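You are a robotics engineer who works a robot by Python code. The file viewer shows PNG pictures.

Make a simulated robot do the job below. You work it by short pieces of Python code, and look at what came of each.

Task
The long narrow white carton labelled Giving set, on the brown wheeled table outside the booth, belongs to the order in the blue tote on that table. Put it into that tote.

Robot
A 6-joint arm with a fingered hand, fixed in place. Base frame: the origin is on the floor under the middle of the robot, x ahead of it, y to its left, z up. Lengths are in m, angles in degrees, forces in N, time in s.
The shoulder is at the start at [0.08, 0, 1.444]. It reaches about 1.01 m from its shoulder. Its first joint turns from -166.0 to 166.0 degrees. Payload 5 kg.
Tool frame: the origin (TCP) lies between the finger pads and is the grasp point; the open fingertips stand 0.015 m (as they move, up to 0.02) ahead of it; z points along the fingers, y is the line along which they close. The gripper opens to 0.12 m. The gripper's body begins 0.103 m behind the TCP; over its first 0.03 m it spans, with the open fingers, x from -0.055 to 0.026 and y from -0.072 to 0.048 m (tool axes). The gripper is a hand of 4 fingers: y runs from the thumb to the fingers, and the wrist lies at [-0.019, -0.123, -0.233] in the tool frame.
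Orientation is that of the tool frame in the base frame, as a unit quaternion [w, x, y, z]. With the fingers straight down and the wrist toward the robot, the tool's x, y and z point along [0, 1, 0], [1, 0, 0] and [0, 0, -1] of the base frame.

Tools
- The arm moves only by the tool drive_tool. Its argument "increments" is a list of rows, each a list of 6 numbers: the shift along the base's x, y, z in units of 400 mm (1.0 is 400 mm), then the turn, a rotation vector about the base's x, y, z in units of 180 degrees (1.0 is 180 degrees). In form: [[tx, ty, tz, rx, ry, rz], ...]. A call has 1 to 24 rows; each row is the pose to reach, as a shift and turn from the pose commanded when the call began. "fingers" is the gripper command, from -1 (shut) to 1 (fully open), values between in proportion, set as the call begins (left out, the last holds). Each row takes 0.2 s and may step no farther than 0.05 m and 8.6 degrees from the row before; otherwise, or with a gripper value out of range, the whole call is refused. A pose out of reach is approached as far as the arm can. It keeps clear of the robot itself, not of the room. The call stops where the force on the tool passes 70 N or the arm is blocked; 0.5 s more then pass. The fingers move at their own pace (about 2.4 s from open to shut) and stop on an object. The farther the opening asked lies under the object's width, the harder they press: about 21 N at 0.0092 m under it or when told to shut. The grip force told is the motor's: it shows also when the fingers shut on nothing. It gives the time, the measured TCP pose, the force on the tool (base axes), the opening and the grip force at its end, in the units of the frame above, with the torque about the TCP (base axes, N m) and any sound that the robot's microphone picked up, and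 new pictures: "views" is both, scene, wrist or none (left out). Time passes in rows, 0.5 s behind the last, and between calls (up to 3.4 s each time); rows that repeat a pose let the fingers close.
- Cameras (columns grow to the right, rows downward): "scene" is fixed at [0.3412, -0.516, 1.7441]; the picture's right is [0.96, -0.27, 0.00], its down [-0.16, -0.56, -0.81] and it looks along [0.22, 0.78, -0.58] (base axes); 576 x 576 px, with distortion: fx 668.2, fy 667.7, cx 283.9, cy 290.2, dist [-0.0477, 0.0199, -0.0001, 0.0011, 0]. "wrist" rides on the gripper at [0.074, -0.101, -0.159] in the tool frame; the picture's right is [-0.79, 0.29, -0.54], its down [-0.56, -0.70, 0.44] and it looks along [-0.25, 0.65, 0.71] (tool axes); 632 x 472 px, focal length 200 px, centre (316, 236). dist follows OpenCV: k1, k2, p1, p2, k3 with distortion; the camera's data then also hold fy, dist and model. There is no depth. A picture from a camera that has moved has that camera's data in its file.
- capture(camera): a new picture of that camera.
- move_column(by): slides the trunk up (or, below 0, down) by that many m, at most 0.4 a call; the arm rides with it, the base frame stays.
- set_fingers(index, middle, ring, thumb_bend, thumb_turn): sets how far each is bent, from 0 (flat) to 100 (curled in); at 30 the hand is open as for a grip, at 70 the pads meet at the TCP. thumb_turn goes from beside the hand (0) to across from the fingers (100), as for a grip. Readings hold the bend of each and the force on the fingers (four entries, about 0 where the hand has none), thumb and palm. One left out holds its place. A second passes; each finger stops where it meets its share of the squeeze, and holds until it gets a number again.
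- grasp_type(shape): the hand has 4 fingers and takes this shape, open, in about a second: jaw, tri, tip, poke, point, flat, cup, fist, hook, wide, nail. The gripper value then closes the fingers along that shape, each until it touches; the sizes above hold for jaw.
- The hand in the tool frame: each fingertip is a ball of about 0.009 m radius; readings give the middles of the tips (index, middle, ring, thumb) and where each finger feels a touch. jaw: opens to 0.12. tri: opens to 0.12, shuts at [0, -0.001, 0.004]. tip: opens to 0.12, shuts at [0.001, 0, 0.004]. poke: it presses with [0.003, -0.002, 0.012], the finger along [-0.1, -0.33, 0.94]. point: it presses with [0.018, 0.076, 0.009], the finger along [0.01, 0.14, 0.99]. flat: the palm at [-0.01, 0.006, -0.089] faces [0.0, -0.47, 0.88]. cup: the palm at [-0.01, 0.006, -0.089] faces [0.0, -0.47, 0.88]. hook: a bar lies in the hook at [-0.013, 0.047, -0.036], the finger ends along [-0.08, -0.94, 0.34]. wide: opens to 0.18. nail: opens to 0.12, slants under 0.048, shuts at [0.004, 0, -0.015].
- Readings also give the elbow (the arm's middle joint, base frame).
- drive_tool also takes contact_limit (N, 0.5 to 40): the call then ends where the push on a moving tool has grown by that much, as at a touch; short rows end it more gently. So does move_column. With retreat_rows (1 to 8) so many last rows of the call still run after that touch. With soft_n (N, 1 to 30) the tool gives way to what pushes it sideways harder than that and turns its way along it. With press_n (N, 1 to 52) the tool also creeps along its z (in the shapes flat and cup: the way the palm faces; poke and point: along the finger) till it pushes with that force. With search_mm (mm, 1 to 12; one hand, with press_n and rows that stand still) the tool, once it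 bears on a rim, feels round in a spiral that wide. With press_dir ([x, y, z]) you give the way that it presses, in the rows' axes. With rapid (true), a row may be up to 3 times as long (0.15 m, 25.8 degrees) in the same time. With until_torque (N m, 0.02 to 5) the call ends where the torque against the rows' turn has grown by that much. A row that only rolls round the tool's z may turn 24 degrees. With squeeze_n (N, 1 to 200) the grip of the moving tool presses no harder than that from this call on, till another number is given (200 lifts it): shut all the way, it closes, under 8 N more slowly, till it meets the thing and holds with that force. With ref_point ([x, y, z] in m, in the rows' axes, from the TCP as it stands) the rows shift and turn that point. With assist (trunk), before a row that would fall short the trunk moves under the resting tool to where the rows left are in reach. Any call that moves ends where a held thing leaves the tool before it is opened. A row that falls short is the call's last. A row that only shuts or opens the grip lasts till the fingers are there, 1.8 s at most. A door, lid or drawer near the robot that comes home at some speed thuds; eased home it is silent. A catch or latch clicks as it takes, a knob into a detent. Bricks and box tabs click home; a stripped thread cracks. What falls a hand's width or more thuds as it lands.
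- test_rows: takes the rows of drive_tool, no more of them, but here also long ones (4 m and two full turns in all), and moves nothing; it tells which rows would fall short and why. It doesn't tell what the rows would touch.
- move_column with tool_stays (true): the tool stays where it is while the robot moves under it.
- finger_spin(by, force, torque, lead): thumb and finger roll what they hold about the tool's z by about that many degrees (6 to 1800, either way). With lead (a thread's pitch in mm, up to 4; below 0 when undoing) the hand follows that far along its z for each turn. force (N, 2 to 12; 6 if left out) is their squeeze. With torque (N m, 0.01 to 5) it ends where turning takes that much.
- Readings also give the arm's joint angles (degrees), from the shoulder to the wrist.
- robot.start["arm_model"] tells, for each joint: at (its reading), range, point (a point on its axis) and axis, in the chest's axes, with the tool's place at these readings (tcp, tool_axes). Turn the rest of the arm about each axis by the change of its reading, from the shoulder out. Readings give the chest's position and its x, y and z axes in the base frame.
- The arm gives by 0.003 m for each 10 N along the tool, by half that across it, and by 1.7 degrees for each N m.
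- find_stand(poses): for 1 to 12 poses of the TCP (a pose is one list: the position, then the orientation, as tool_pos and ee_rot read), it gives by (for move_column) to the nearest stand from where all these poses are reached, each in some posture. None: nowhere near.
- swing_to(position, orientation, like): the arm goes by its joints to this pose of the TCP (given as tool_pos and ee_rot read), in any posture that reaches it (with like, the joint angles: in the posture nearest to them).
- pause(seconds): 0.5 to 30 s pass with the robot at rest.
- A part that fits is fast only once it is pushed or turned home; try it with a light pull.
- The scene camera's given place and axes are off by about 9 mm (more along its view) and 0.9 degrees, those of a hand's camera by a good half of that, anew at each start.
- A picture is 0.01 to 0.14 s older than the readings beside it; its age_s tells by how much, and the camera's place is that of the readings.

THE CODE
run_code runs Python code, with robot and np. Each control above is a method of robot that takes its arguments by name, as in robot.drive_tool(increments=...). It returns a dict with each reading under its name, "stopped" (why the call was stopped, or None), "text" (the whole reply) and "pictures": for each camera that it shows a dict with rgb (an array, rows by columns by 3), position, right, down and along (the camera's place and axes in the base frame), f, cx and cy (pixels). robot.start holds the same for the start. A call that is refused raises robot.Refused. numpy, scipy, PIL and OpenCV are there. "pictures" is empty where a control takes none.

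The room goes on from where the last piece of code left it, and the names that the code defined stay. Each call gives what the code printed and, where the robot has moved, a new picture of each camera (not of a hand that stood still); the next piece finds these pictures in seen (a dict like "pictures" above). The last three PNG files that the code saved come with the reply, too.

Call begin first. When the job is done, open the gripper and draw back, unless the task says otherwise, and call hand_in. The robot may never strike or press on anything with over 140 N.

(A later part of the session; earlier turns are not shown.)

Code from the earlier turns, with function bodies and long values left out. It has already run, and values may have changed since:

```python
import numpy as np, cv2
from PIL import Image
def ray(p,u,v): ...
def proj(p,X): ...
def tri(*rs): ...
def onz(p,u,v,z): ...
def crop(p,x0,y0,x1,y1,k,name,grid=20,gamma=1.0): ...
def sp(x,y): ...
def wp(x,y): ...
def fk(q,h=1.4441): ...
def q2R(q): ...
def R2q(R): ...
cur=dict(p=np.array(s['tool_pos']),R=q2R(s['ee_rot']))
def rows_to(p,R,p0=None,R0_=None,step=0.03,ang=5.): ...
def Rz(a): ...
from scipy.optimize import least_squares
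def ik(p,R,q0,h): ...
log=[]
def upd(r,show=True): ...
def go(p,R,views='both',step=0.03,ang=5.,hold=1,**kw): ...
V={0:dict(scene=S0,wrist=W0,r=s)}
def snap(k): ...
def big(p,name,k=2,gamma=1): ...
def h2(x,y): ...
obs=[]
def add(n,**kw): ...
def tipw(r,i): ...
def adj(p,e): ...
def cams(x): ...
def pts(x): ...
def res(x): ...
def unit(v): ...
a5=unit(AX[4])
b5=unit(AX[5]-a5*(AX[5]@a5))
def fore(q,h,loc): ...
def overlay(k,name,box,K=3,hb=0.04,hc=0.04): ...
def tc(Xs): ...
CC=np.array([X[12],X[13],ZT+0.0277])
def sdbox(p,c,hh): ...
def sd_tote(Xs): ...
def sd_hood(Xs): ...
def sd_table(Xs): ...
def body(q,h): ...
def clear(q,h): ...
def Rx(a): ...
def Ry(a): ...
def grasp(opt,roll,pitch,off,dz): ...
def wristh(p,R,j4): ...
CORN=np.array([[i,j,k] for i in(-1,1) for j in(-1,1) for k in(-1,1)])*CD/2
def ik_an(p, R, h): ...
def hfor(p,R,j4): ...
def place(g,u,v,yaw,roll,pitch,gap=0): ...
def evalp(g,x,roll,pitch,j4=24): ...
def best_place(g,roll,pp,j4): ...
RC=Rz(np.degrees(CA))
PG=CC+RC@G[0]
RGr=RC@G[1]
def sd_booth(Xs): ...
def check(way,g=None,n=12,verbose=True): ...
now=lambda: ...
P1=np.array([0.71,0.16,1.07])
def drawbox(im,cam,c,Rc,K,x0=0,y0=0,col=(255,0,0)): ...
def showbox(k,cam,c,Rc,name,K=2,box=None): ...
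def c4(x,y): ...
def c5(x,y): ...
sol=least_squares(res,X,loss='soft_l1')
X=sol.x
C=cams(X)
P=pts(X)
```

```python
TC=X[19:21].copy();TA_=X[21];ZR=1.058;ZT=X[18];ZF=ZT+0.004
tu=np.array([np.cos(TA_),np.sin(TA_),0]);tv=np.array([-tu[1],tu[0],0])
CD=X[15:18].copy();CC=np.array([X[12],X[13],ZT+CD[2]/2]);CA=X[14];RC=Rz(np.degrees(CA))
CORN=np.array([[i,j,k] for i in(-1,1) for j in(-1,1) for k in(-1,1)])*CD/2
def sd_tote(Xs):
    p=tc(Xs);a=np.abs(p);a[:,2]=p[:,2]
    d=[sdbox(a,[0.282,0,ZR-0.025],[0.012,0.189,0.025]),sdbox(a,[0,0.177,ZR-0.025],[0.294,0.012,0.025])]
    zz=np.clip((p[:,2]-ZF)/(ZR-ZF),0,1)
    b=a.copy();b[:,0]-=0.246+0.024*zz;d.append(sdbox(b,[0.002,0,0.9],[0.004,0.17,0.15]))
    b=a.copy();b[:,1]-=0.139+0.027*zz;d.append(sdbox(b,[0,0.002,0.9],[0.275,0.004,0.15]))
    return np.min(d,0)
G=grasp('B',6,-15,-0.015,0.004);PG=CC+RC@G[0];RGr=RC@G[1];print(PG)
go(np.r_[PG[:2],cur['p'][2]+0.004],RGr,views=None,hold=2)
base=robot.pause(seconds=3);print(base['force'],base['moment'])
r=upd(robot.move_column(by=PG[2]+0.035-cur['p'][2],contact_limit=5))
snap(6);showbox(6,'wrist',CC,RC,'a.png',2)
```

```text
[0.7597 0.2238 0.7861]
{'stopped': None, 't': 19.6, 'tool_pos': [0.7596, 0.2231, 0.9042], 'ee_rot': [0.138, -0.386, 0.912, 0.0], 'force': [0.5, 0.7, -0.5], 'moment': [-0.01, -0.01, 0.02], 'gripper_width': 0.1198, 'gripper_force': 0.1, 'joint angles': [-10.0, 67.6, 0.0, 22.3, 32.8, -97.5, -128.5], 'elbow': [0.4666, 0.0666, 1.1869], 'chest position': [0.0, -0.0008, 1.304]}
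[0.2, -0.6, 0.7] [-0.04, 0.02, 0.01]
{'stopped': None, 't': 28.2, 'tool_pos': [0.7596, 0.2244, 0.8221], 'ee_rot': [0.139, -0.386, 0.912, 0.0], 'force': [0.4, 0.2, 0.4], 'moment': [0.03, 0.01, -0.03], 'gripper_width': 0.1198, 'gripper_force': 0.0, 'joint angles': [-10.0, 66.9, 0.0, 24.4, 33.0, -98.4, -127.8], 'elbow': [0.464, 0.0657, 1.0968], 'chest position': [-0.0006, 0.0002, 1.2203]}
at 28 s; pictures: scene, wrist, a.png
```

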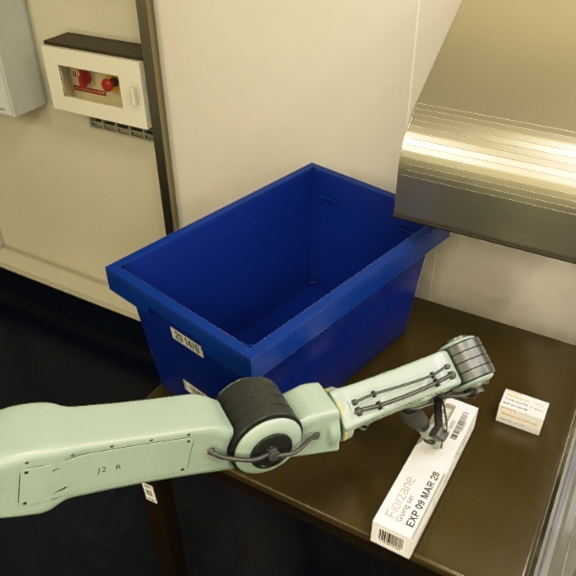

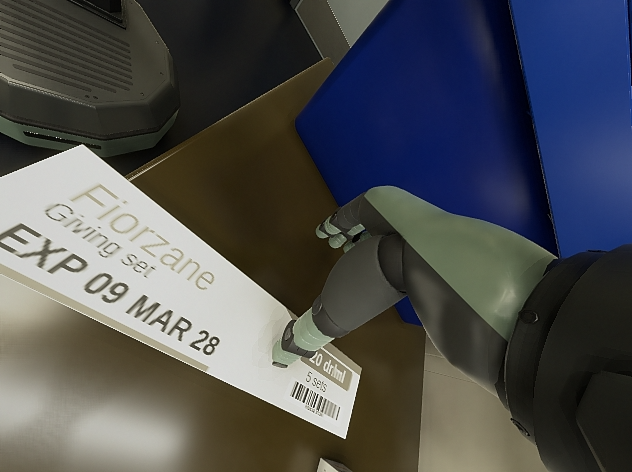

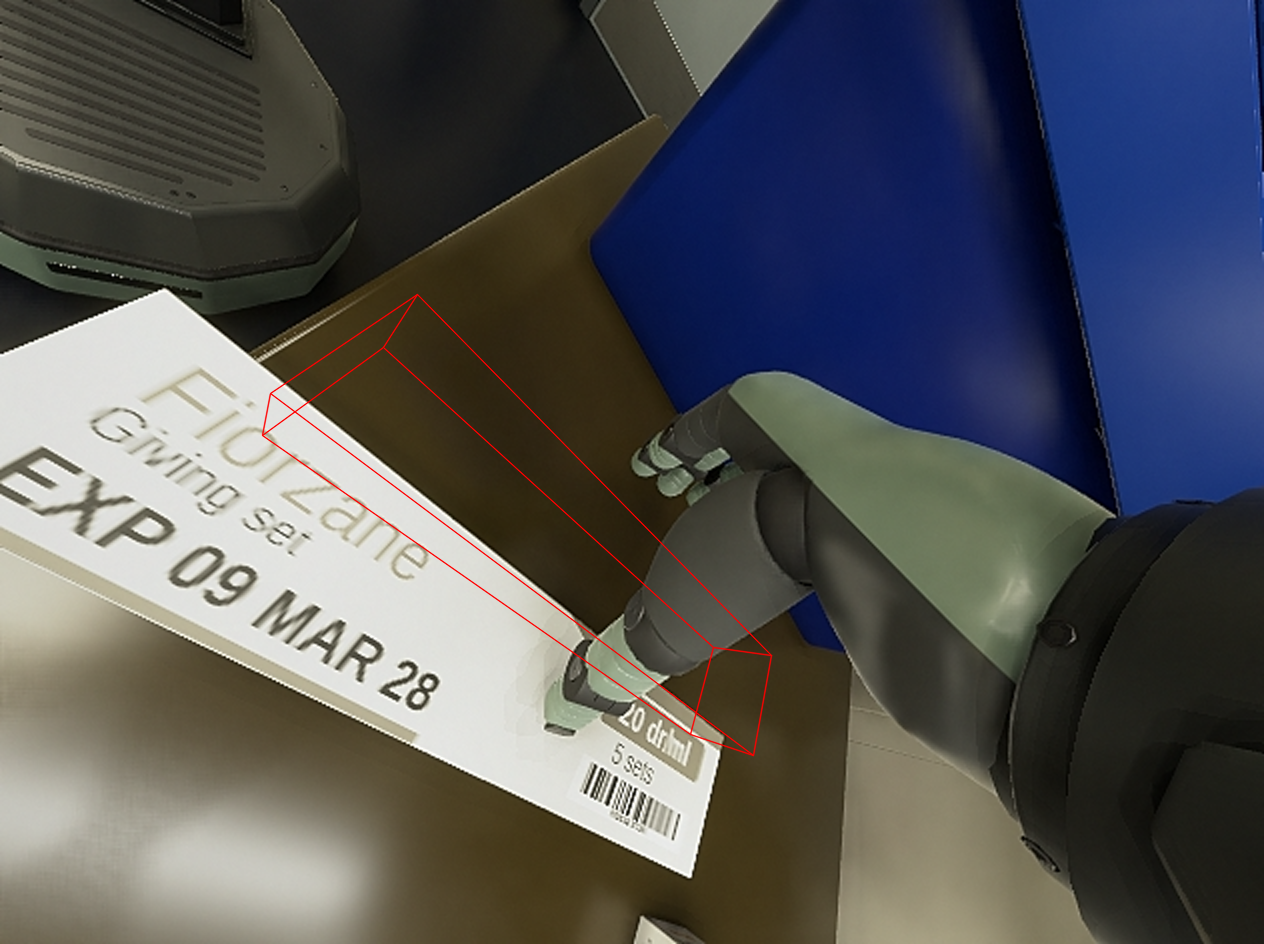

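```python
print(base['text']);print(log[-1]['text'])
r=upd(robot.move_column(by=0.07));print(r['text'])
snap(7);robot.pause(seconds=2);snap(8)
for a,b in[(5,6),(6,7),(7,8)]:
    d=np.abs(V[a]['scene']['rgb'].astype(int)-V[b]['scene']['rgb']).max(2)
    print(a,b,(d[490:570,330:440]>40).sum())
d=np.abs(V[4]['scene']['rgb'].astype(int)-V[8]['scene']['rgb']).max(2)
Image.fromarray(np.uint8(np.clip(d*4,0,255))).resize((1152,1152)).save('c.png')
crop(V[8]['scene'],340,370,576,576,5,'a.png',grid=10);big(V[8]['wrist'],'b.png')
```

```text
t: 22.6
tool_pos: [0.7596, 0.2233, 0.9042]
ee_rot: [0.138, -0.386, 0.912, 0.0]
force: [0.2, -0.6, 0.7]
mean force: [-0.1, 0.1, 0.13]
moment: [-0.04, 0.02, 0.01]
gripper_width: 0.1198
gripper_force: 0.1
shape: jaw
bend: [30.0, 30.0, 30.0, 30.0, 97.0]
finger forces: [0.0, 0.0, 0.0, 0.1, 0.1, 0.1]
fingertips: [[0.0079, 0.0677, 0.004], [-0.0135, 0.0694, 0.0056], [-0.036, 0.0688, 0.0003], [0.0, -0.07, 0.0016]]
joint angles: [-10.0, 67.6, 0.0, 22.3, 32.9, -97.5, -128.5]
elbow: [0.4666, 0.0666, 1.1869]
trunk travel left (down, up): [-0.582, 0.258]
chest position: [-0.0001, -0.0006, 1.304]
chest axes: [[1.0, 0.0, -0.0001], [0.0, 1.0, -0.0001], [0.0001, 0.0001, 1.0]]
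t: 28.2
tool_pos: [0.7596, 0.2244, 0.8221]
ee_rot: [0.139, -0.386, 0.912, 0.0]
force: [0.4, 0.2, 0.4]
moment: [0.03, 0.01, -0.03]
gripper_width: 0.1198
gripper_force: 0.0
shape: jaw
bend: [30.0, 30.0, 30.0, 30.0, 97.0]
finger forces: [0.1, 0.1, 0.1, 0.0, 0.1, 0.0]
fingertips: [[0.0079, 0.0677, 0.004], [-0.0135, 0.0694, 0.0056], [-0.036, 0.0688, 0.0003], [0.0, -0.07, 0.0016]]
joint angles: [-10.0, 66.9, 0.0, 24.4, 33.0, -98.4, -127.8]
elbow: [0.464, 0.0657, 1.0968]
trunk travel left (down, up): [-0.499, 0.341]
chest position: [-0.0006, 0.0002, 1.2203]
chest axes: [[1.0, 0.0, 0.0001], [0.0, 1.0, 0.0], [-0.0001, 0.0, 1.0]]
{'stopped': None, 't': 29.8, 'tool_pos': [0.7588, 0.2235, 0.8907], 'ee_rot': [0.139, -0.385, 0.912, -0.001], 'force': [0.3, -0.7, 0.1], 'moment': [0.04, -0.02, -0.05], 'gripper_width': 0.1198, 'gripper_force': 0.1, 'joint angles': [-10.0, 66.6, 0.0, 25.1, 33.0, -98.8, -127.6], 'elbow': [0.4646, 0.0666, 1.1609], 'chest position': [-0.0006, 0.0009, 1.2887]}
t: 29.8
tool_pos: [0.7588, 0.2235, 0.8907]
ee_rot: [0.139, -0.385, 0.912, -0.001]
force: [0.3, -0.7, 0.1]
moment: [0.04, -0.02, -0.05]
gripper_width: 0.1198
gripper_force: 0.1
shape: jaw
bend: [30.0, 30.0, 30.0, 30.0, 97.0]
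finger forces: [0.0, 0.0, 0.0, 0.1, 0.0, 0.0]
fingertips: [[0.0079, 0.0677, 0.004], [-0.0135, 0.0694, 0.0056], [-0.036, 0.0688, 0.0003], [0.0, -0.07, 0.0016]]
joint angles: [-10.0, 66.6, 0.0, 25.1, 33.0, -98.8, -127.6]
elbow: [0.4646, 0.0666, 1.1609]
trunk travel left (down, up): [-0.569, 0.271]
chest position: [-0.0006, 0.0009, 1.2887]
chest axes: [[1.0, 0.0, -0.0004], [0.0, 1.0, -0.0001], [0.0004, 0.0001, 1.0]]
5 6 3986
6 7 0
7 8 0
at 32 s; pictures: scene, wrist, c.png, a.png, b.png
```

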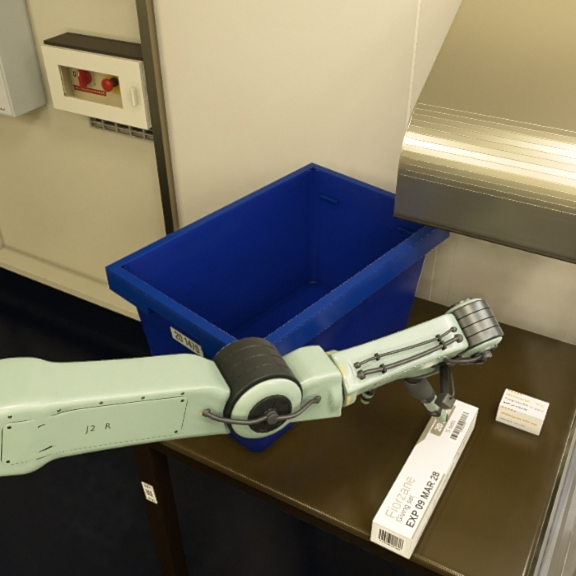

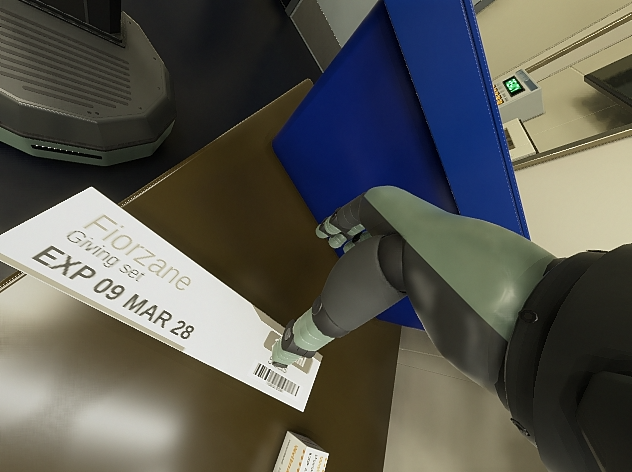

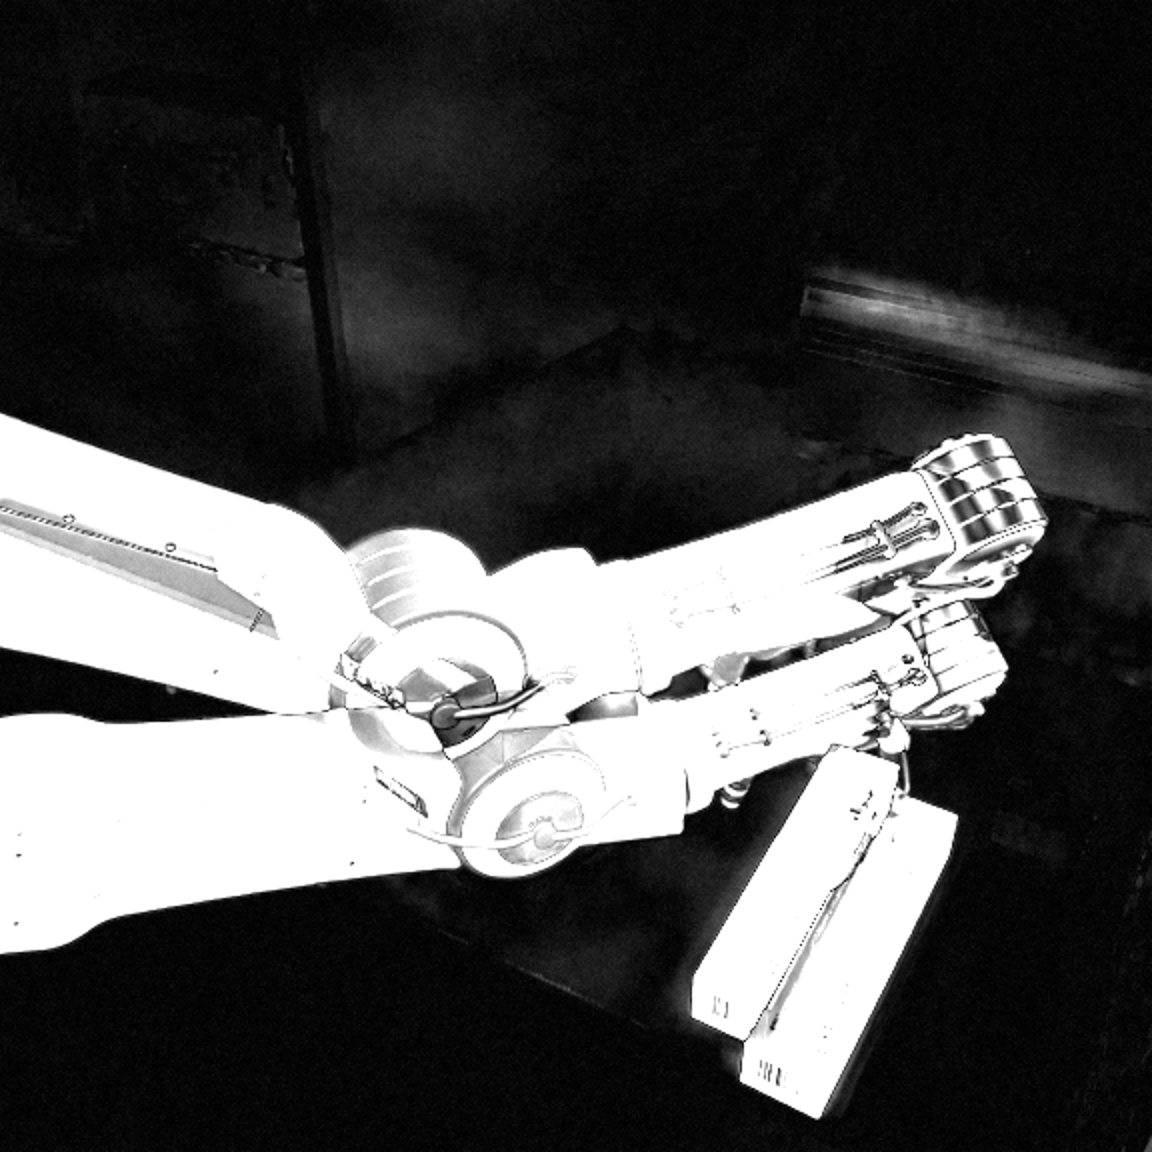

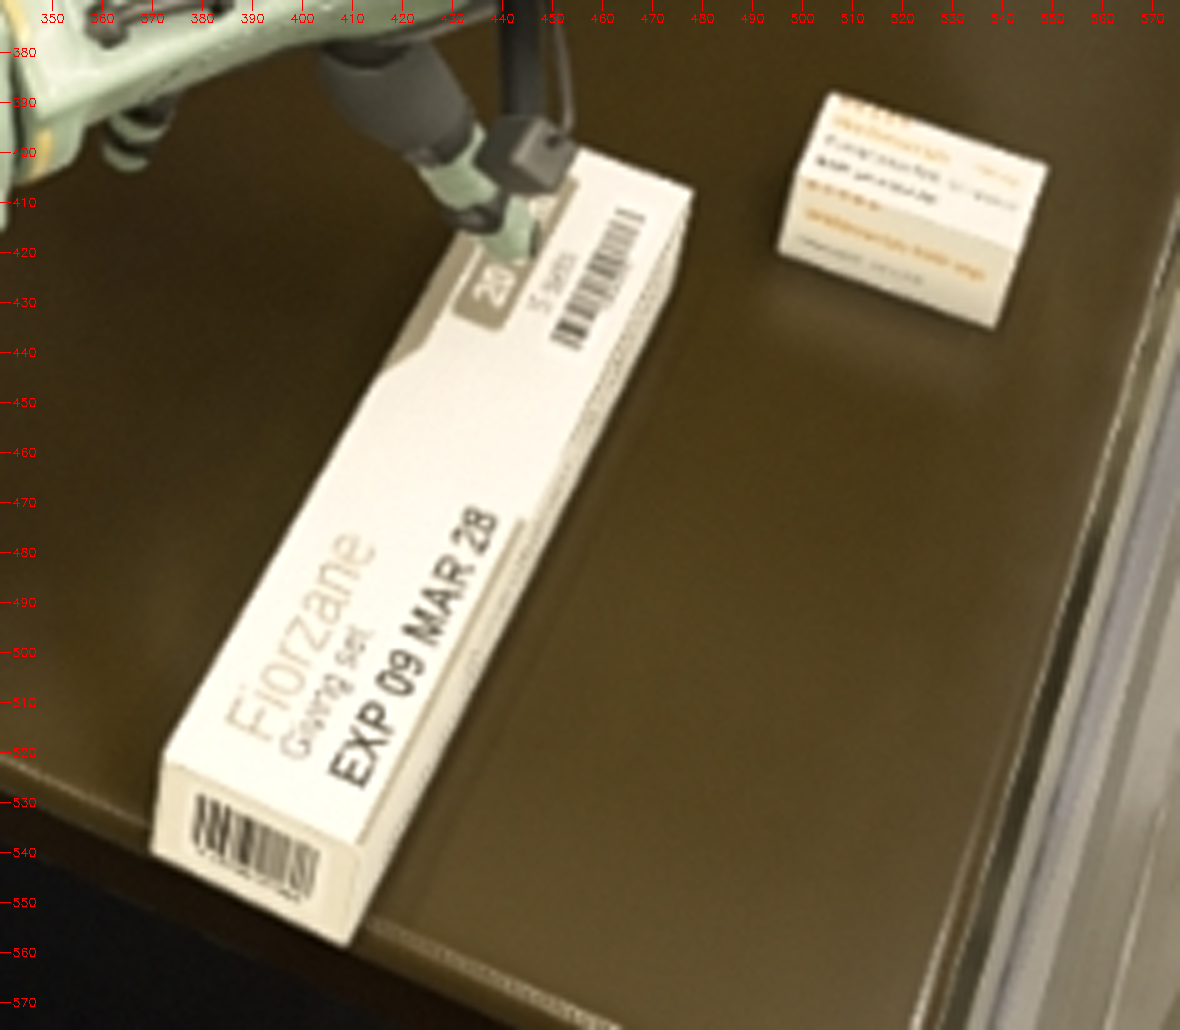

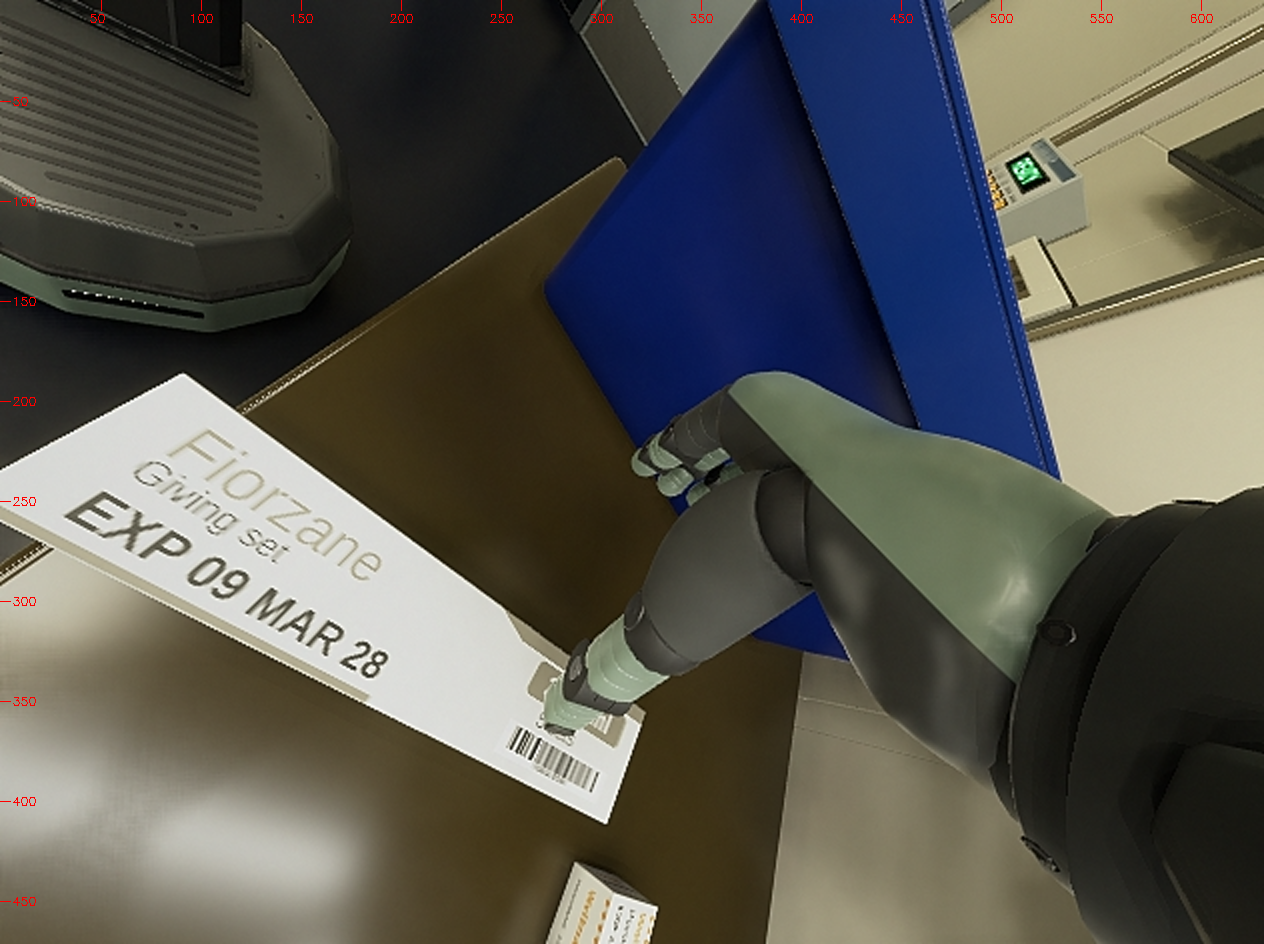

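```python
C=cams(X)
def ca(x,y): return (340+(x+.5)/5-.5,370+(y+.5)/5-.5)
LOC={n+b:np.array([i*CD[0]/2,j*CD[1]/2,k*CD[2]/2]) for n,(i,j) in dict(FL=(1,1),FR=(1,-1),NR=(-1,-1),NL=(-1,1)).items() for b,k in(('',1),('b',-1))}
ob2=[('FR','S',ca(694,191)),('NL','S',ca(162,757)),('NLb','S',ca(151,851)),('NRb','S',ca(347,946)),('NR','S',ca(360,845)),('NL','W8',h2(184,373)),('FR','W8',h2(607,824)),('FL','W8',h2(645,714)),('NL','W6',h2(165,288)),('FR','W6',h2(691,878)),('FL','W6',h2(723,737))]
def r2(y): return np.concatenate([proj(C[k],np.array([y[0],y[1],y[3]])+Rz(y[2])@LOC[n])[0]-uv for n,k,uv in ob2])
so=least_squares(r2,[0.78,0.17,45,CC[2]]);print(so.x,np.round(so.fun,1),'shift',so.x[:2]-CC[:2])
CC=np.array([so.x[0],so.x[1],so.x[3]]);RC=Rz(so.x[2])
G=grasp('B',6,-15,-0.015,0.004);PG=CC+RC@G[0];RGr=RC@G[1];print(PG,[ (j,hfor(PG,RGr,j)) for j in(22,26,30,35)])
check([now(),(np.r_[PG[:2],cur['p'][2]],RGr,cur['h']),(PG,RGr,cur['h']+PG[2]-cur['p'][2])])
```

```text
[ 0.7909  0.1601 43.2545  0.7814] [ 0.1 -0.2 -0.1 -0.9 -0.2 -0.  -0.6  0.   0.4  0.7 -0.4  0.4 -0.3  0.4
  0.3 -0.2  0.2 -0.1 -0.3 -0.3  0.4  0. ] shift [ 0.0205 -0.0743]
[0.78   0.1498 0.7854] [(22, np.float64(1.145558534121528)), (26, np.float64(1.1268376632574166)), (30, np.float64(1.0944921105737566)), (35, np.float64(1.0270538688789834))]
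Traceback (most recent call last):
  File "code13", line 15, in check
    qs.append(q);c=clear(q,h);F,H,U,_,_=body(q,h);B=np.r_[F,H,U];c['booth']=(sd_booth(B[:,:3])-B[:,3]).min()
                   ~~~~~^^^^^
  File "code10", line 44, in clear
    F,H,U,Pp,Rr=body(q,h);o={}
                ~~~~^^^^^
  File "code10", line 37, in body
    F=np.c_[fore(q,h,FS[:,:3]),FS[:,3]]
            ~~~~^^^^^^^^^^^^^^
  File "code9", line 9, in fore
    return (PT[5]+loc@np.stack([a5,b5,c5]))@R.T+t
                      ~~~~~~~~^^^^^^^^^^^^
ValueError: all input arrays must have the same shape
at 32 s; pictures: none, as the robot has not moved
```

```python
c5=np.cross(a5,b5)
for gr,gp,off in[(6,-15,-0.015),(8,-15,-0.02),(7,-18,-0.018),(8,-17,-0.02)]:
    g=grasp('B',gr,gp,off,0.005);p=CC+RC@g[0];R=RC@g[1];h=hfor(p,R,27);q=ik_an(p,R,h)
    print(gr,gp,off,round(h,3),np.round(q),clear(q,h),[round((p+R@np.array(t))[2]-ZT,4) for t in([0.008,0.044,0.009],[-0.014,0.044,0.01],[-0.036,0.044,0.005],[0,-0.044,0.006])])
G=grasp('B',7,-17,-0.018,0.005);PG=CC+RC@G[0];RGr=RC@G[1];hG=hfor(PG,RGr,27);print(PG,hG)
check([now(),(cur['p']+[0,0,-0.02],cur['R'],cur['h']-.02),(np.r_[PG[:2],cur['p'][2]],RGr,cur['h']-.02),(PG,RGr,cur['h']-.02+PG[2]-cur['p'][2])])
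```

```text
6 -15 -0.015 1.121 [  -4.   70.    0.   27.   34. -106. -128.] {'fore': 0.178, 'hand': 0.0304, 'upper': 0.1351} [np.float64(0.0164), np.float64(0.0211), np.float64(0.0316), np.float64(0.0306)]
8 -15 -0.02 1.181 [  -4.   66.    0.   27.   31. -101. -131.] {'fore': 0.1714, 'hand': 0.0278, 'upper': 0.135} [np.float64(0.015), np.float64(0.0196), np.float64(0.0301), np.float64(0.0321)]
7 -18 -0.018 1.198 [  -3.   64.    0.   27.   33.  -99. -134.] {'fore': 0.1759, 'hand': 0.0281, 'upper': 0.141} [np.float64(0.0154), np.float64(0.0212), np.float64(0.0327), np.float64(0.0314)]
8 -17 -0.02 1.206 [  -4.   64.    0.   27.   32.  -98. -134.] {'fore': 0.1726, 'hand': 0.0271, 'upper': 0.1389} [np.float64(0.0148), np.float64(0.0202), np.float64(0.0313), np.float64(0.0322)]
[0.7778 0.1477 0.7864] 1.1860699052032644
{'fore': 0.129, 'hand': 0.08, 'upper': 0.118, 'booth': 0.111, 'tips': 0.093} 
    qmin [ -10.   67.    0.   25.   33.  -99. -128.] qmax [ -10.   67.    0.   25.   33.  -99. -128.]
{'fore': 0.129, 'hand': 0.082, 'upper': 0.118, 'booth': 0.049, 'tips': 0.093} 
    qmin [ -10.   65.    0.   25.   33. -104. -130.] qmax [  -3.   67.    0.   31.   34.  -99. -128.]
{'fore': 0.176, 'hand': 0.028, 'upper': 0.139, 'booth': 0.049, 'tips': 0.007} 
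    qmin [  -3.   65.    0.   31.   34. -104. -130.] qmax [  -3.   65.    0.   31.   34. -104. -130.]
at 32 s; pictures: none, as the robot has not moved
```

```python
r=upd(robot.move_column(by=-0.015))
go(np.r_[PG[:2],0.885],RGr,views=None,step=0.012,hold=2)
r=upd(robot.move_column(by=0.84-cur['p'][2],contact_limit=4))
snap(9);showbox(9,'wrist',CC,RC,'a.png',2);showbox(9,'scene',CC,RC,'b.png',4,(300,300,576,576))
```

```text
{'stopped': None, 't': 32.7, 'tool_pos': [0.7588, 0.224, 0.8762], 'ee_rot': [0.139, -0.387, 0.912, 0.0], 'force': [0.8, -0.6, 0.0], 'moment': [0.0, 0.02, 0.01], 'gripper_width': 0.1198, 'gripper_force': 0.1, 'joint angles': [-10.0, 67.0, 0.0, 23.7, 32.9, -98.0, -128.1], 'elbow': [0.465, 0.0675, 1.1543], 'chest position': [-0.0001, 0.0011, 1.2755]}
{'stopped': None, 't': 34.6, 'tool_pos': [0.7791, 0.1467, 0.8849], 'ee_rot': [0.161, -0.368, 0.916, -0.001], 'force': [-0.5, 0.4, -0.2], 'moment': [-0.03, 0.02, 0.01], 'gripper_width': 0.1198, 'gripper_force': 0.0, 'joint angles': [-3.4, 64.6, 0.0, 30.3, 33.6, -101.9, -131.0], 'elbow': [0.4634, 0.0211, 1.1387], 'chest position': [0.0003, 0.0011, 1.2755]}
{'stopped': None, 't': 37.9, 'tool_pos': [0.7787, 0.1474, 0.8402], 'ee_rot': [0.161, -0.369, 0.915, -0.001], 'force': [0.5, -0.6, 0.3], 'moment': [-0.02, 0.02, 0.0], 'gripper_width': 0.1198, 'gripper_force': 0.0, 'joint angles': [-3.5, 64.6, 0.0, 30.3, 33.5, -101.9, -131.0], 'elbow': [0.466, 0.0224, 1.092], 'chest position': [-0.0001, -0.0005, 1.2314]}
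at 38 s; pictures: scene, wrist, a.png, b.png
```

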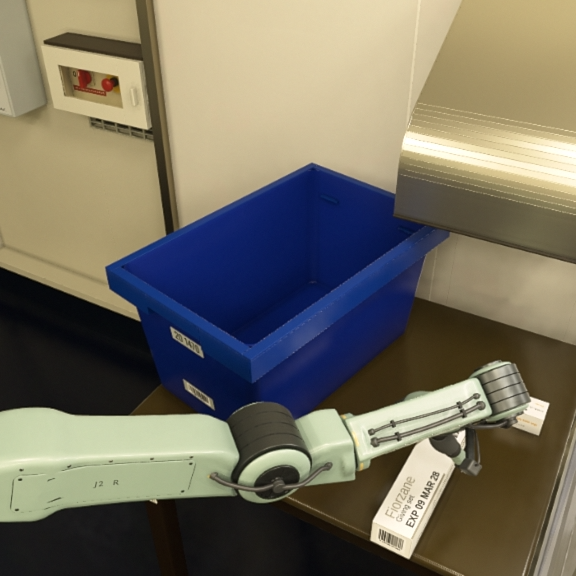

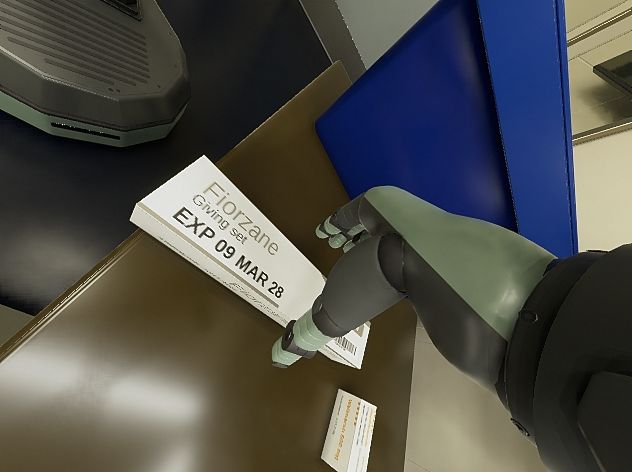

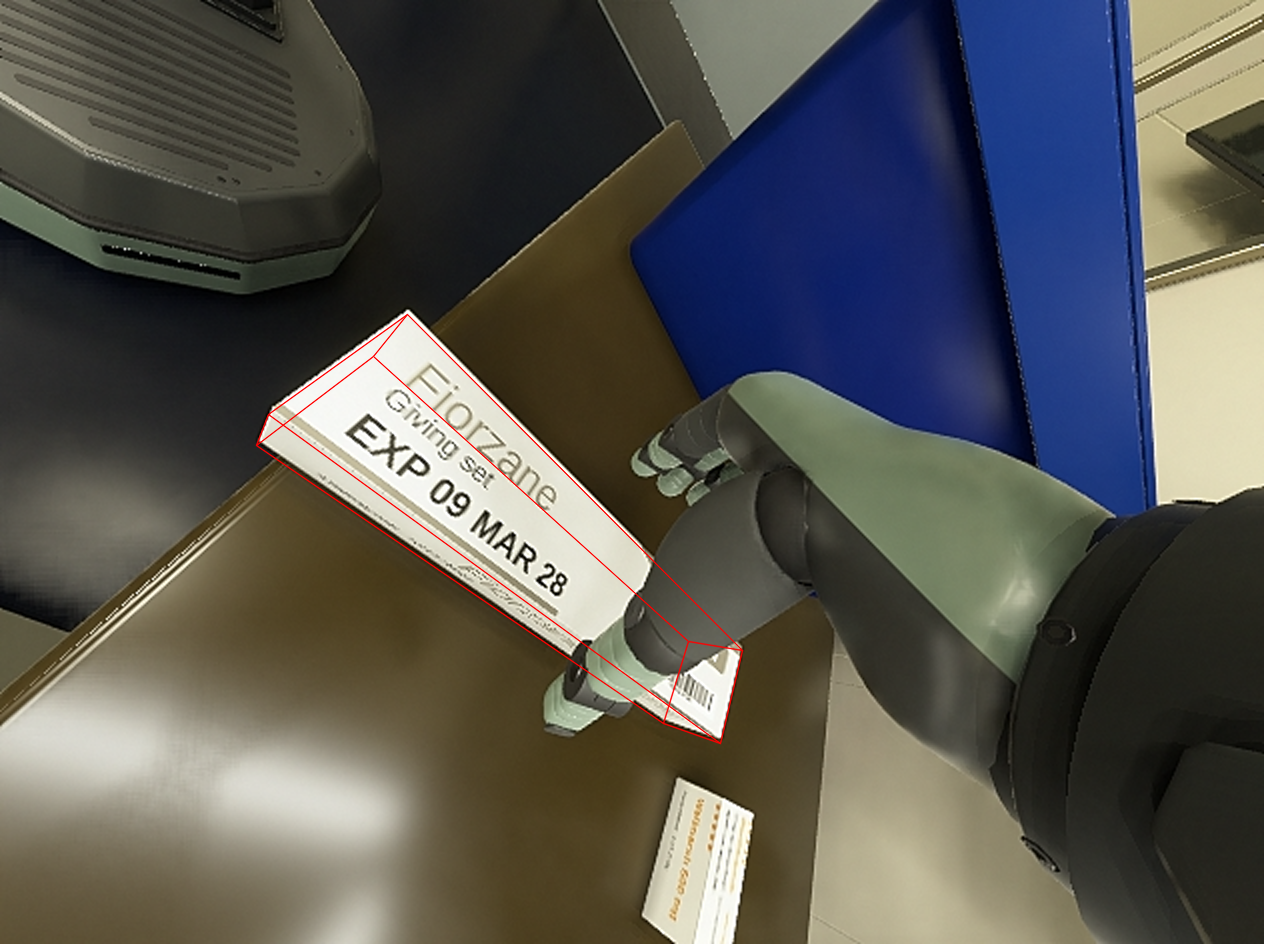

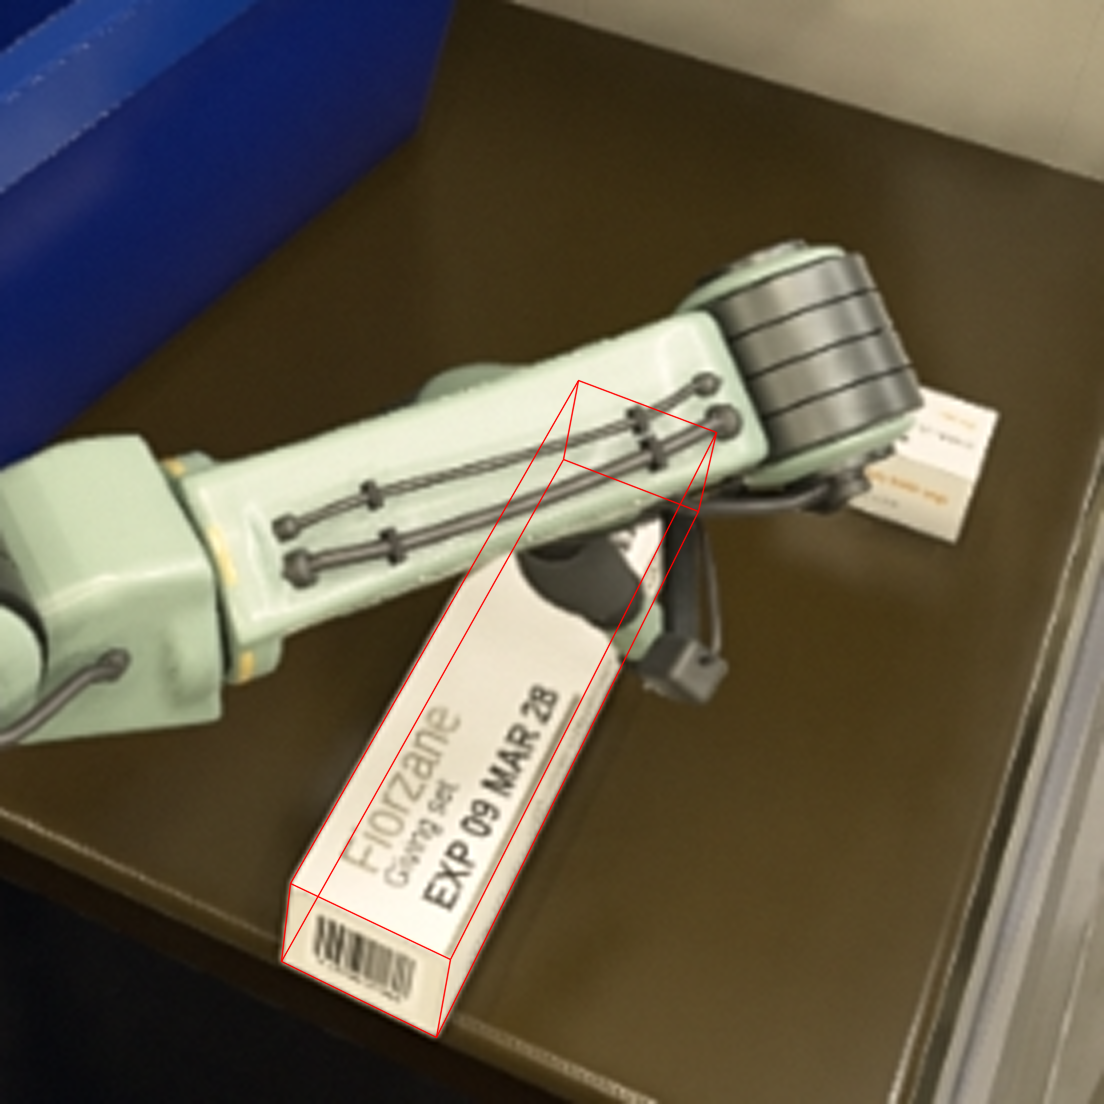

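```python
r=upd(robot.move_column(by=PG[2]+0.001-cur['p'][2],contact_limit=4));print(r['finger forces'])
snap(10);showbox(10,'wrist',CC,RC,'a.png',2)
```

```text
{'stopped': None, 't': 41.7, 'tool_pos': [0.7776, 0.1484, 0.7868], 'ee_rot': [0.161, -0.368, 0.916, -0.003], 'force': [-0.7, 0.3, -0.2], 'moment': [0.01, 0.0, -0.02], 'gripper_width': 0.1198, 'gripper_force': 0.0, 'joint angles': [-3.5, 64.5, 0.0, 30.6, 33.5, -102.1, -130.9], 'elbow': [0.4644, 0.0216, 1.0369], 'chest position': [0.0011, 0.0004, 1.1768]}
[0.0, 0.0, 0.0, 0.1, 0.0, 0.0]
at 42 s; pictures: scene, wrist, a.png
```

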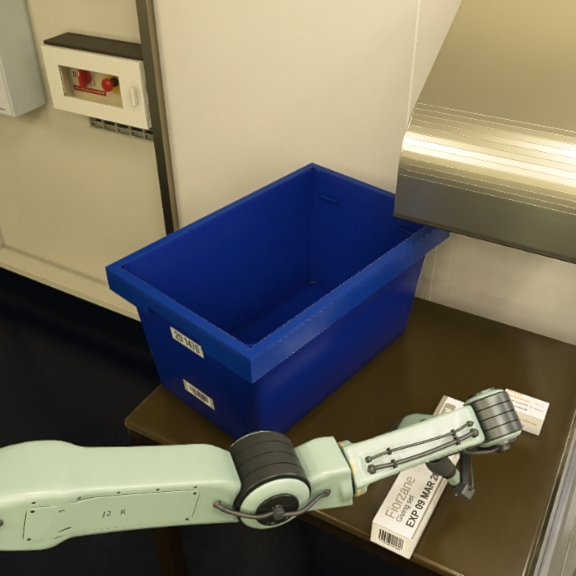

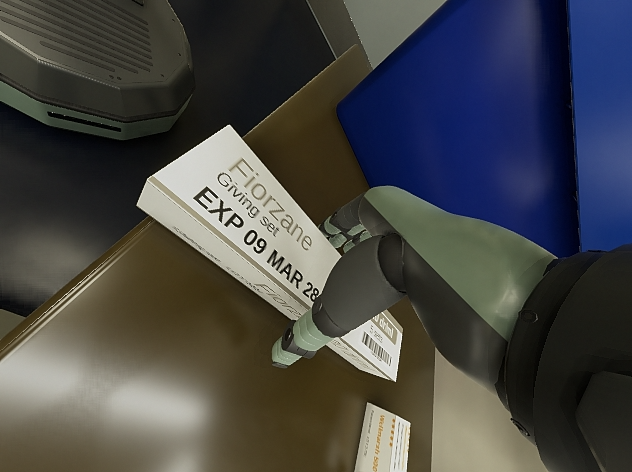

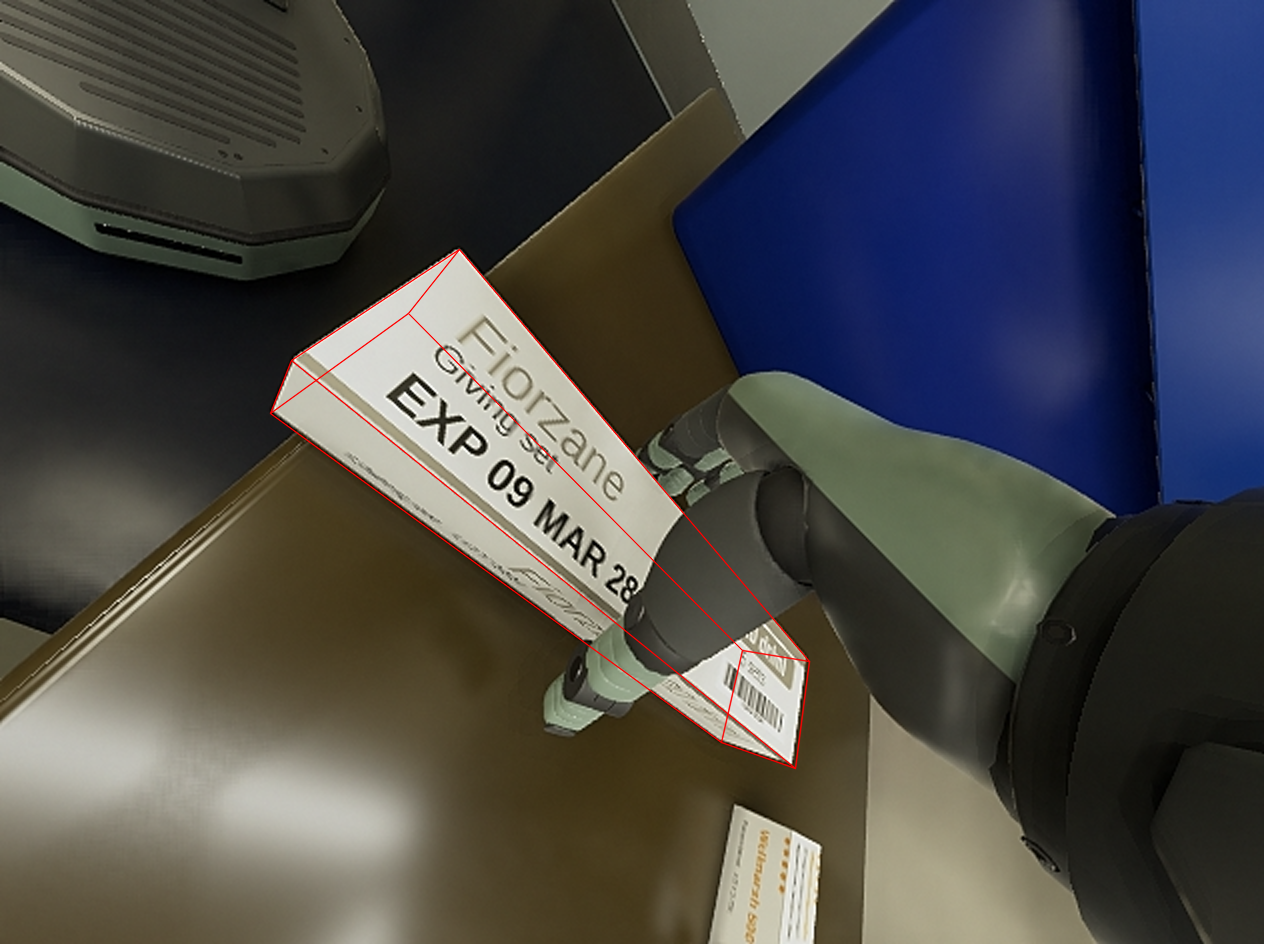

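```python
r=upd(robot.drive_tool(increments=[[0]*6]*10,fingers=-1,squeeze_n=14));print(r['text'])
snap(11);showbox(11,'wrist',CC,RC,'a.png',2)
```

```text
{'stopped': None, 't': 45.7, 'tool_pos': [0.7776, 0.1486, 0.7868], 'ee_rot': [0.161, -0.368, 0.916, -0.003], 'force': [0.1, -0.1, -0.6], 'moment': [-0.01, 0.02, 0.06], 'gripper_width': 0.0635, 'gripper_force': 14.0, 'joint angles': [-3.5, 64.5, 0.0, 30.4, 33.5, -102.0, -131.0], 'elbow': [0.4652, 0.0222, 1.0373], 'chest position': [0.0011, 0.0005, 1.1771]}
t: 45.7
tool_pos: [0.7776, 0.1486, 0.7868]
ee_rot: [0.161, -0.368, 0.916, -0.003]
force: [0.1, -0.1, -0.6]
mean force: [-0.06, 0.2, -0.07]
moment: [-0.01, 0.02, 0.06]
gripper_width: 0.0635
gripper_force: 14.0
shape: jaw
bend: [49.0, 49.0, 50.0, 49.0, 100.0]
finger forces: [7.3, 4.1, 1.8, 0.0, 12.9, 0.0]
fingertips: [[0.0083, 0.0414, 0.0047], [-0.0135, 0.0416, 0.0026], [-0.0358, 0.04, -0.0004], [0.0014, -0.0428, 0.0027]]
touch: [[0.0072, 0.0357, 0.0052], [-0.0144, 0.0339, 0.0047], [-0.0349, 0.0331, 0.0008], [0.0012, -0.0351, 0.0013]]
joint angles: [-3.5, 64.5, 0.0, 30.4, 33.5, -102.0, -131.0]
elbow: [0.4652, 0.0222, 1.0373]
joints allow a turn about the tool's z of: [270.0, -10.0]
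trunk travel left (down, up): [-0.456, 0.384]
chest position: [0.0011, 0.0005, 1.1771]
chest axes: [[1.0, 0.0, -0.0002], [0.0, 1.0, -0.0001], [0.0002, 0.0001, 1.0]]
at 46 s; pictures: scene, wrist, a.png
```

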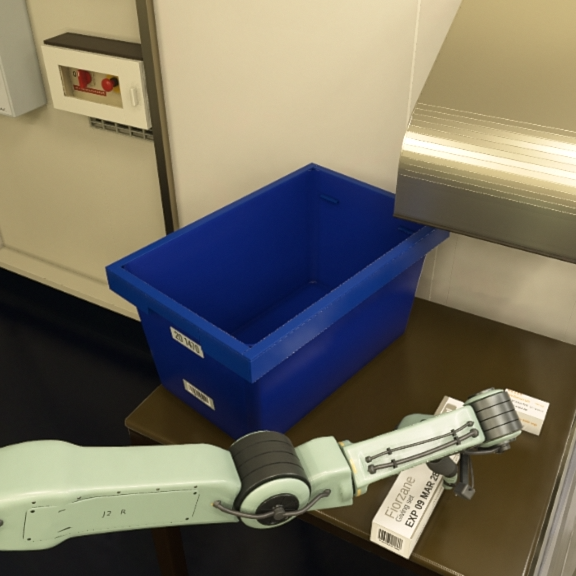

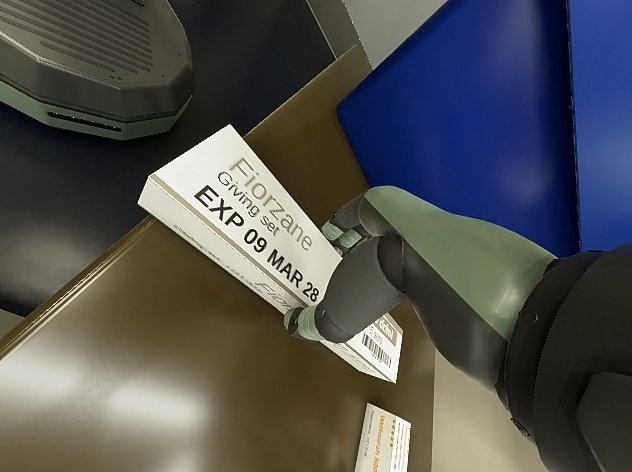

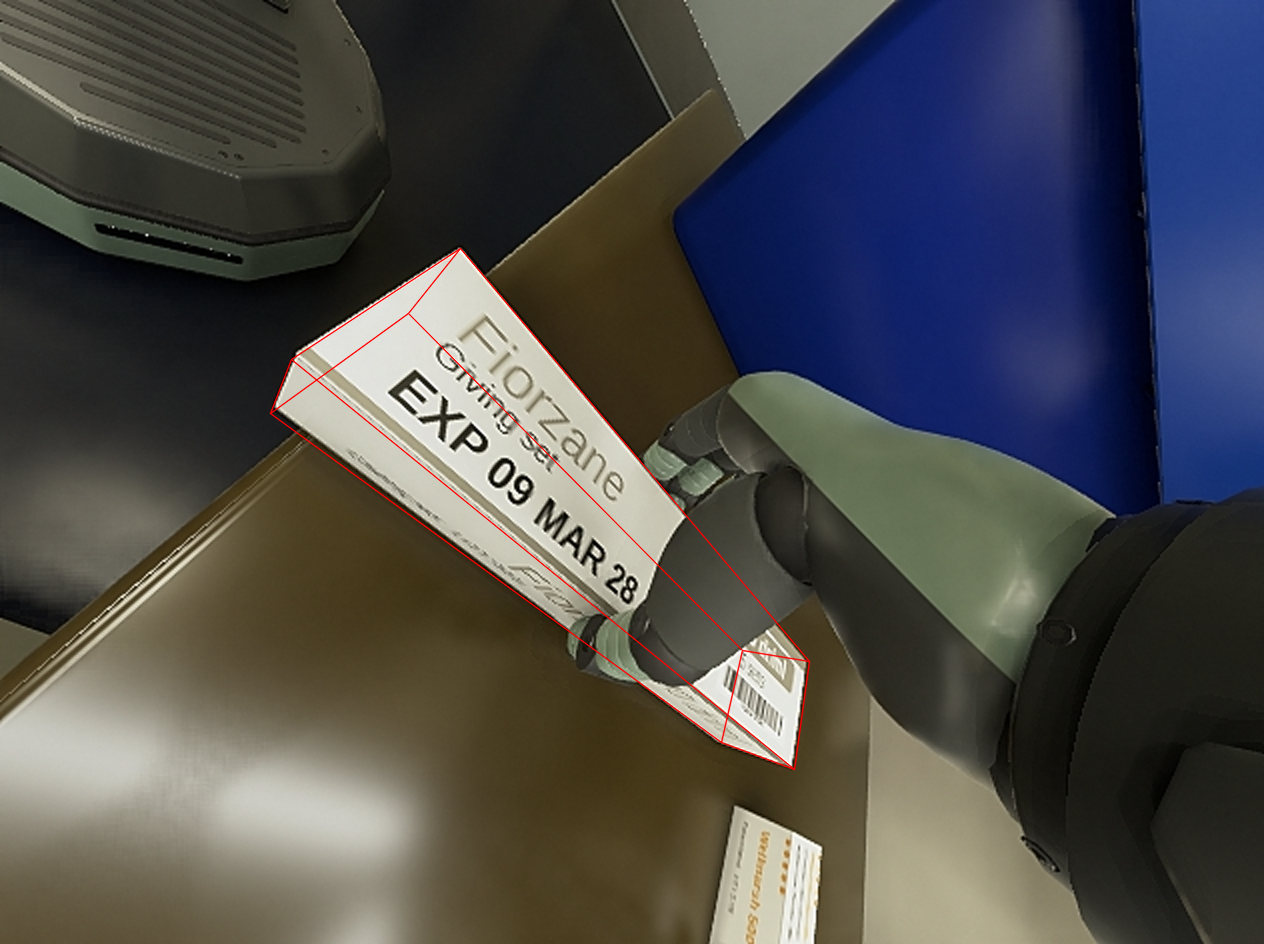

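```python
G=(RC.T@(cur['p']-CC),RC.T@cur['R'])
def held(g=None):
    g=g or G;Rc=cur['R']@g[1].T;return cur['p']-Rc@g[0],Rc
go(cur['p']+[0,0,0.03],cur['R'],views=None,step=0.005,hold=1)
r=upd(robot.pause(seconds=3));print(r['text'])
snap(12);showbox(12,'wrist',*held(),'a.png',2);showbox(12,'scene',*held(),'b.png',4,(300,300,576,576))
```

```text
{'stopped': None, 't': 47.6, 'tool_pos': [0.7762, 0.1479, 0.817], 'ee_rot': [0.161, -0.368, 0.916, -0.003], 'force': [-0.2, -0.2, -1.8], 'moment': [-0.04, 0.02, 0.0], 'gripper_width': 0.0635, 'gripper_force': 13.8, 'joint angles': [-3.5, 64.5, 0.0, 35.7, 34.2, -106.3, -128.0], 'elbow': [0.4629, 0.0246, 1.0357], 'chest position': [0.0013, 0.0005, 1.1771]}
{'stopped': None, 't': 50.6, 'tool_pos': [0.7762, 0.148, 0.8169], 'ee_rot': [0.161, -0.368, 0.916, -0.003], 'force': [0.5, 0.4, -1.7], 'moment': [-0.02, 0.04, -0.04], 'gripper_width': 0.0632, 'gripper_force': 13.8, 'joint angles': [-3.5, 64.5, 0.0, 35.6, 34.2, -106.2, -128.0], 'elbow': [0.4629, 0.0246, 1.0357], 'chest position': [0.0013, 0.0005, 1.1771]}
t: 50.6
tool_pos: [0.7762, 0.148, 0.8169]
ee_rot: [0.161, -0.368, 0.916, -0.003]
force: [0.5, 0.4, -1.7]
mean force: [-0.12, 0.13, -2.14]
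moment: [-0.02, 0.04, -0.04]
gripper_width: 0.0632
gripper_force: 13.8
shape: jaw
bend: [49.0, 49.0, 50.0, 50.0, 100.0]
finger forces: [7.2, 4.3, 2.2, 0.0, 13.7, 0.1]
fingertips: [[0.0083, 0.0414, 0.0047], [-0.0135, 0.0416, 0.0026], [-0.0358, 0.04, -0.0004], [0.0007, -0.0437, 0.0034]]
touch: [[0.0073, 0.0342, 0.0041], [-0.0139, 0.0337, 0.0047], [-0.0359, 0.0332, 0.0013], [-0.0017, -0.0363, 0.0031]]
joint angles: [-3.5, 64.5, 0.0, 35.6, 34.2, -106.2, -128.0]
elbow: [0.4629, 0.0246, 1.0357]
trunk travel left (down, up): [-0.456, 0.384]
chest position: [0.0013, 0.0005, 1.1771]
chest axes: [[1.0, 0.0, -0.0003], [0.0, 1.0, -0.0001], [0.0003, 0.0001, 1.0]]
at 51 s; pictures: scene, wrist, a.png, b.png
```

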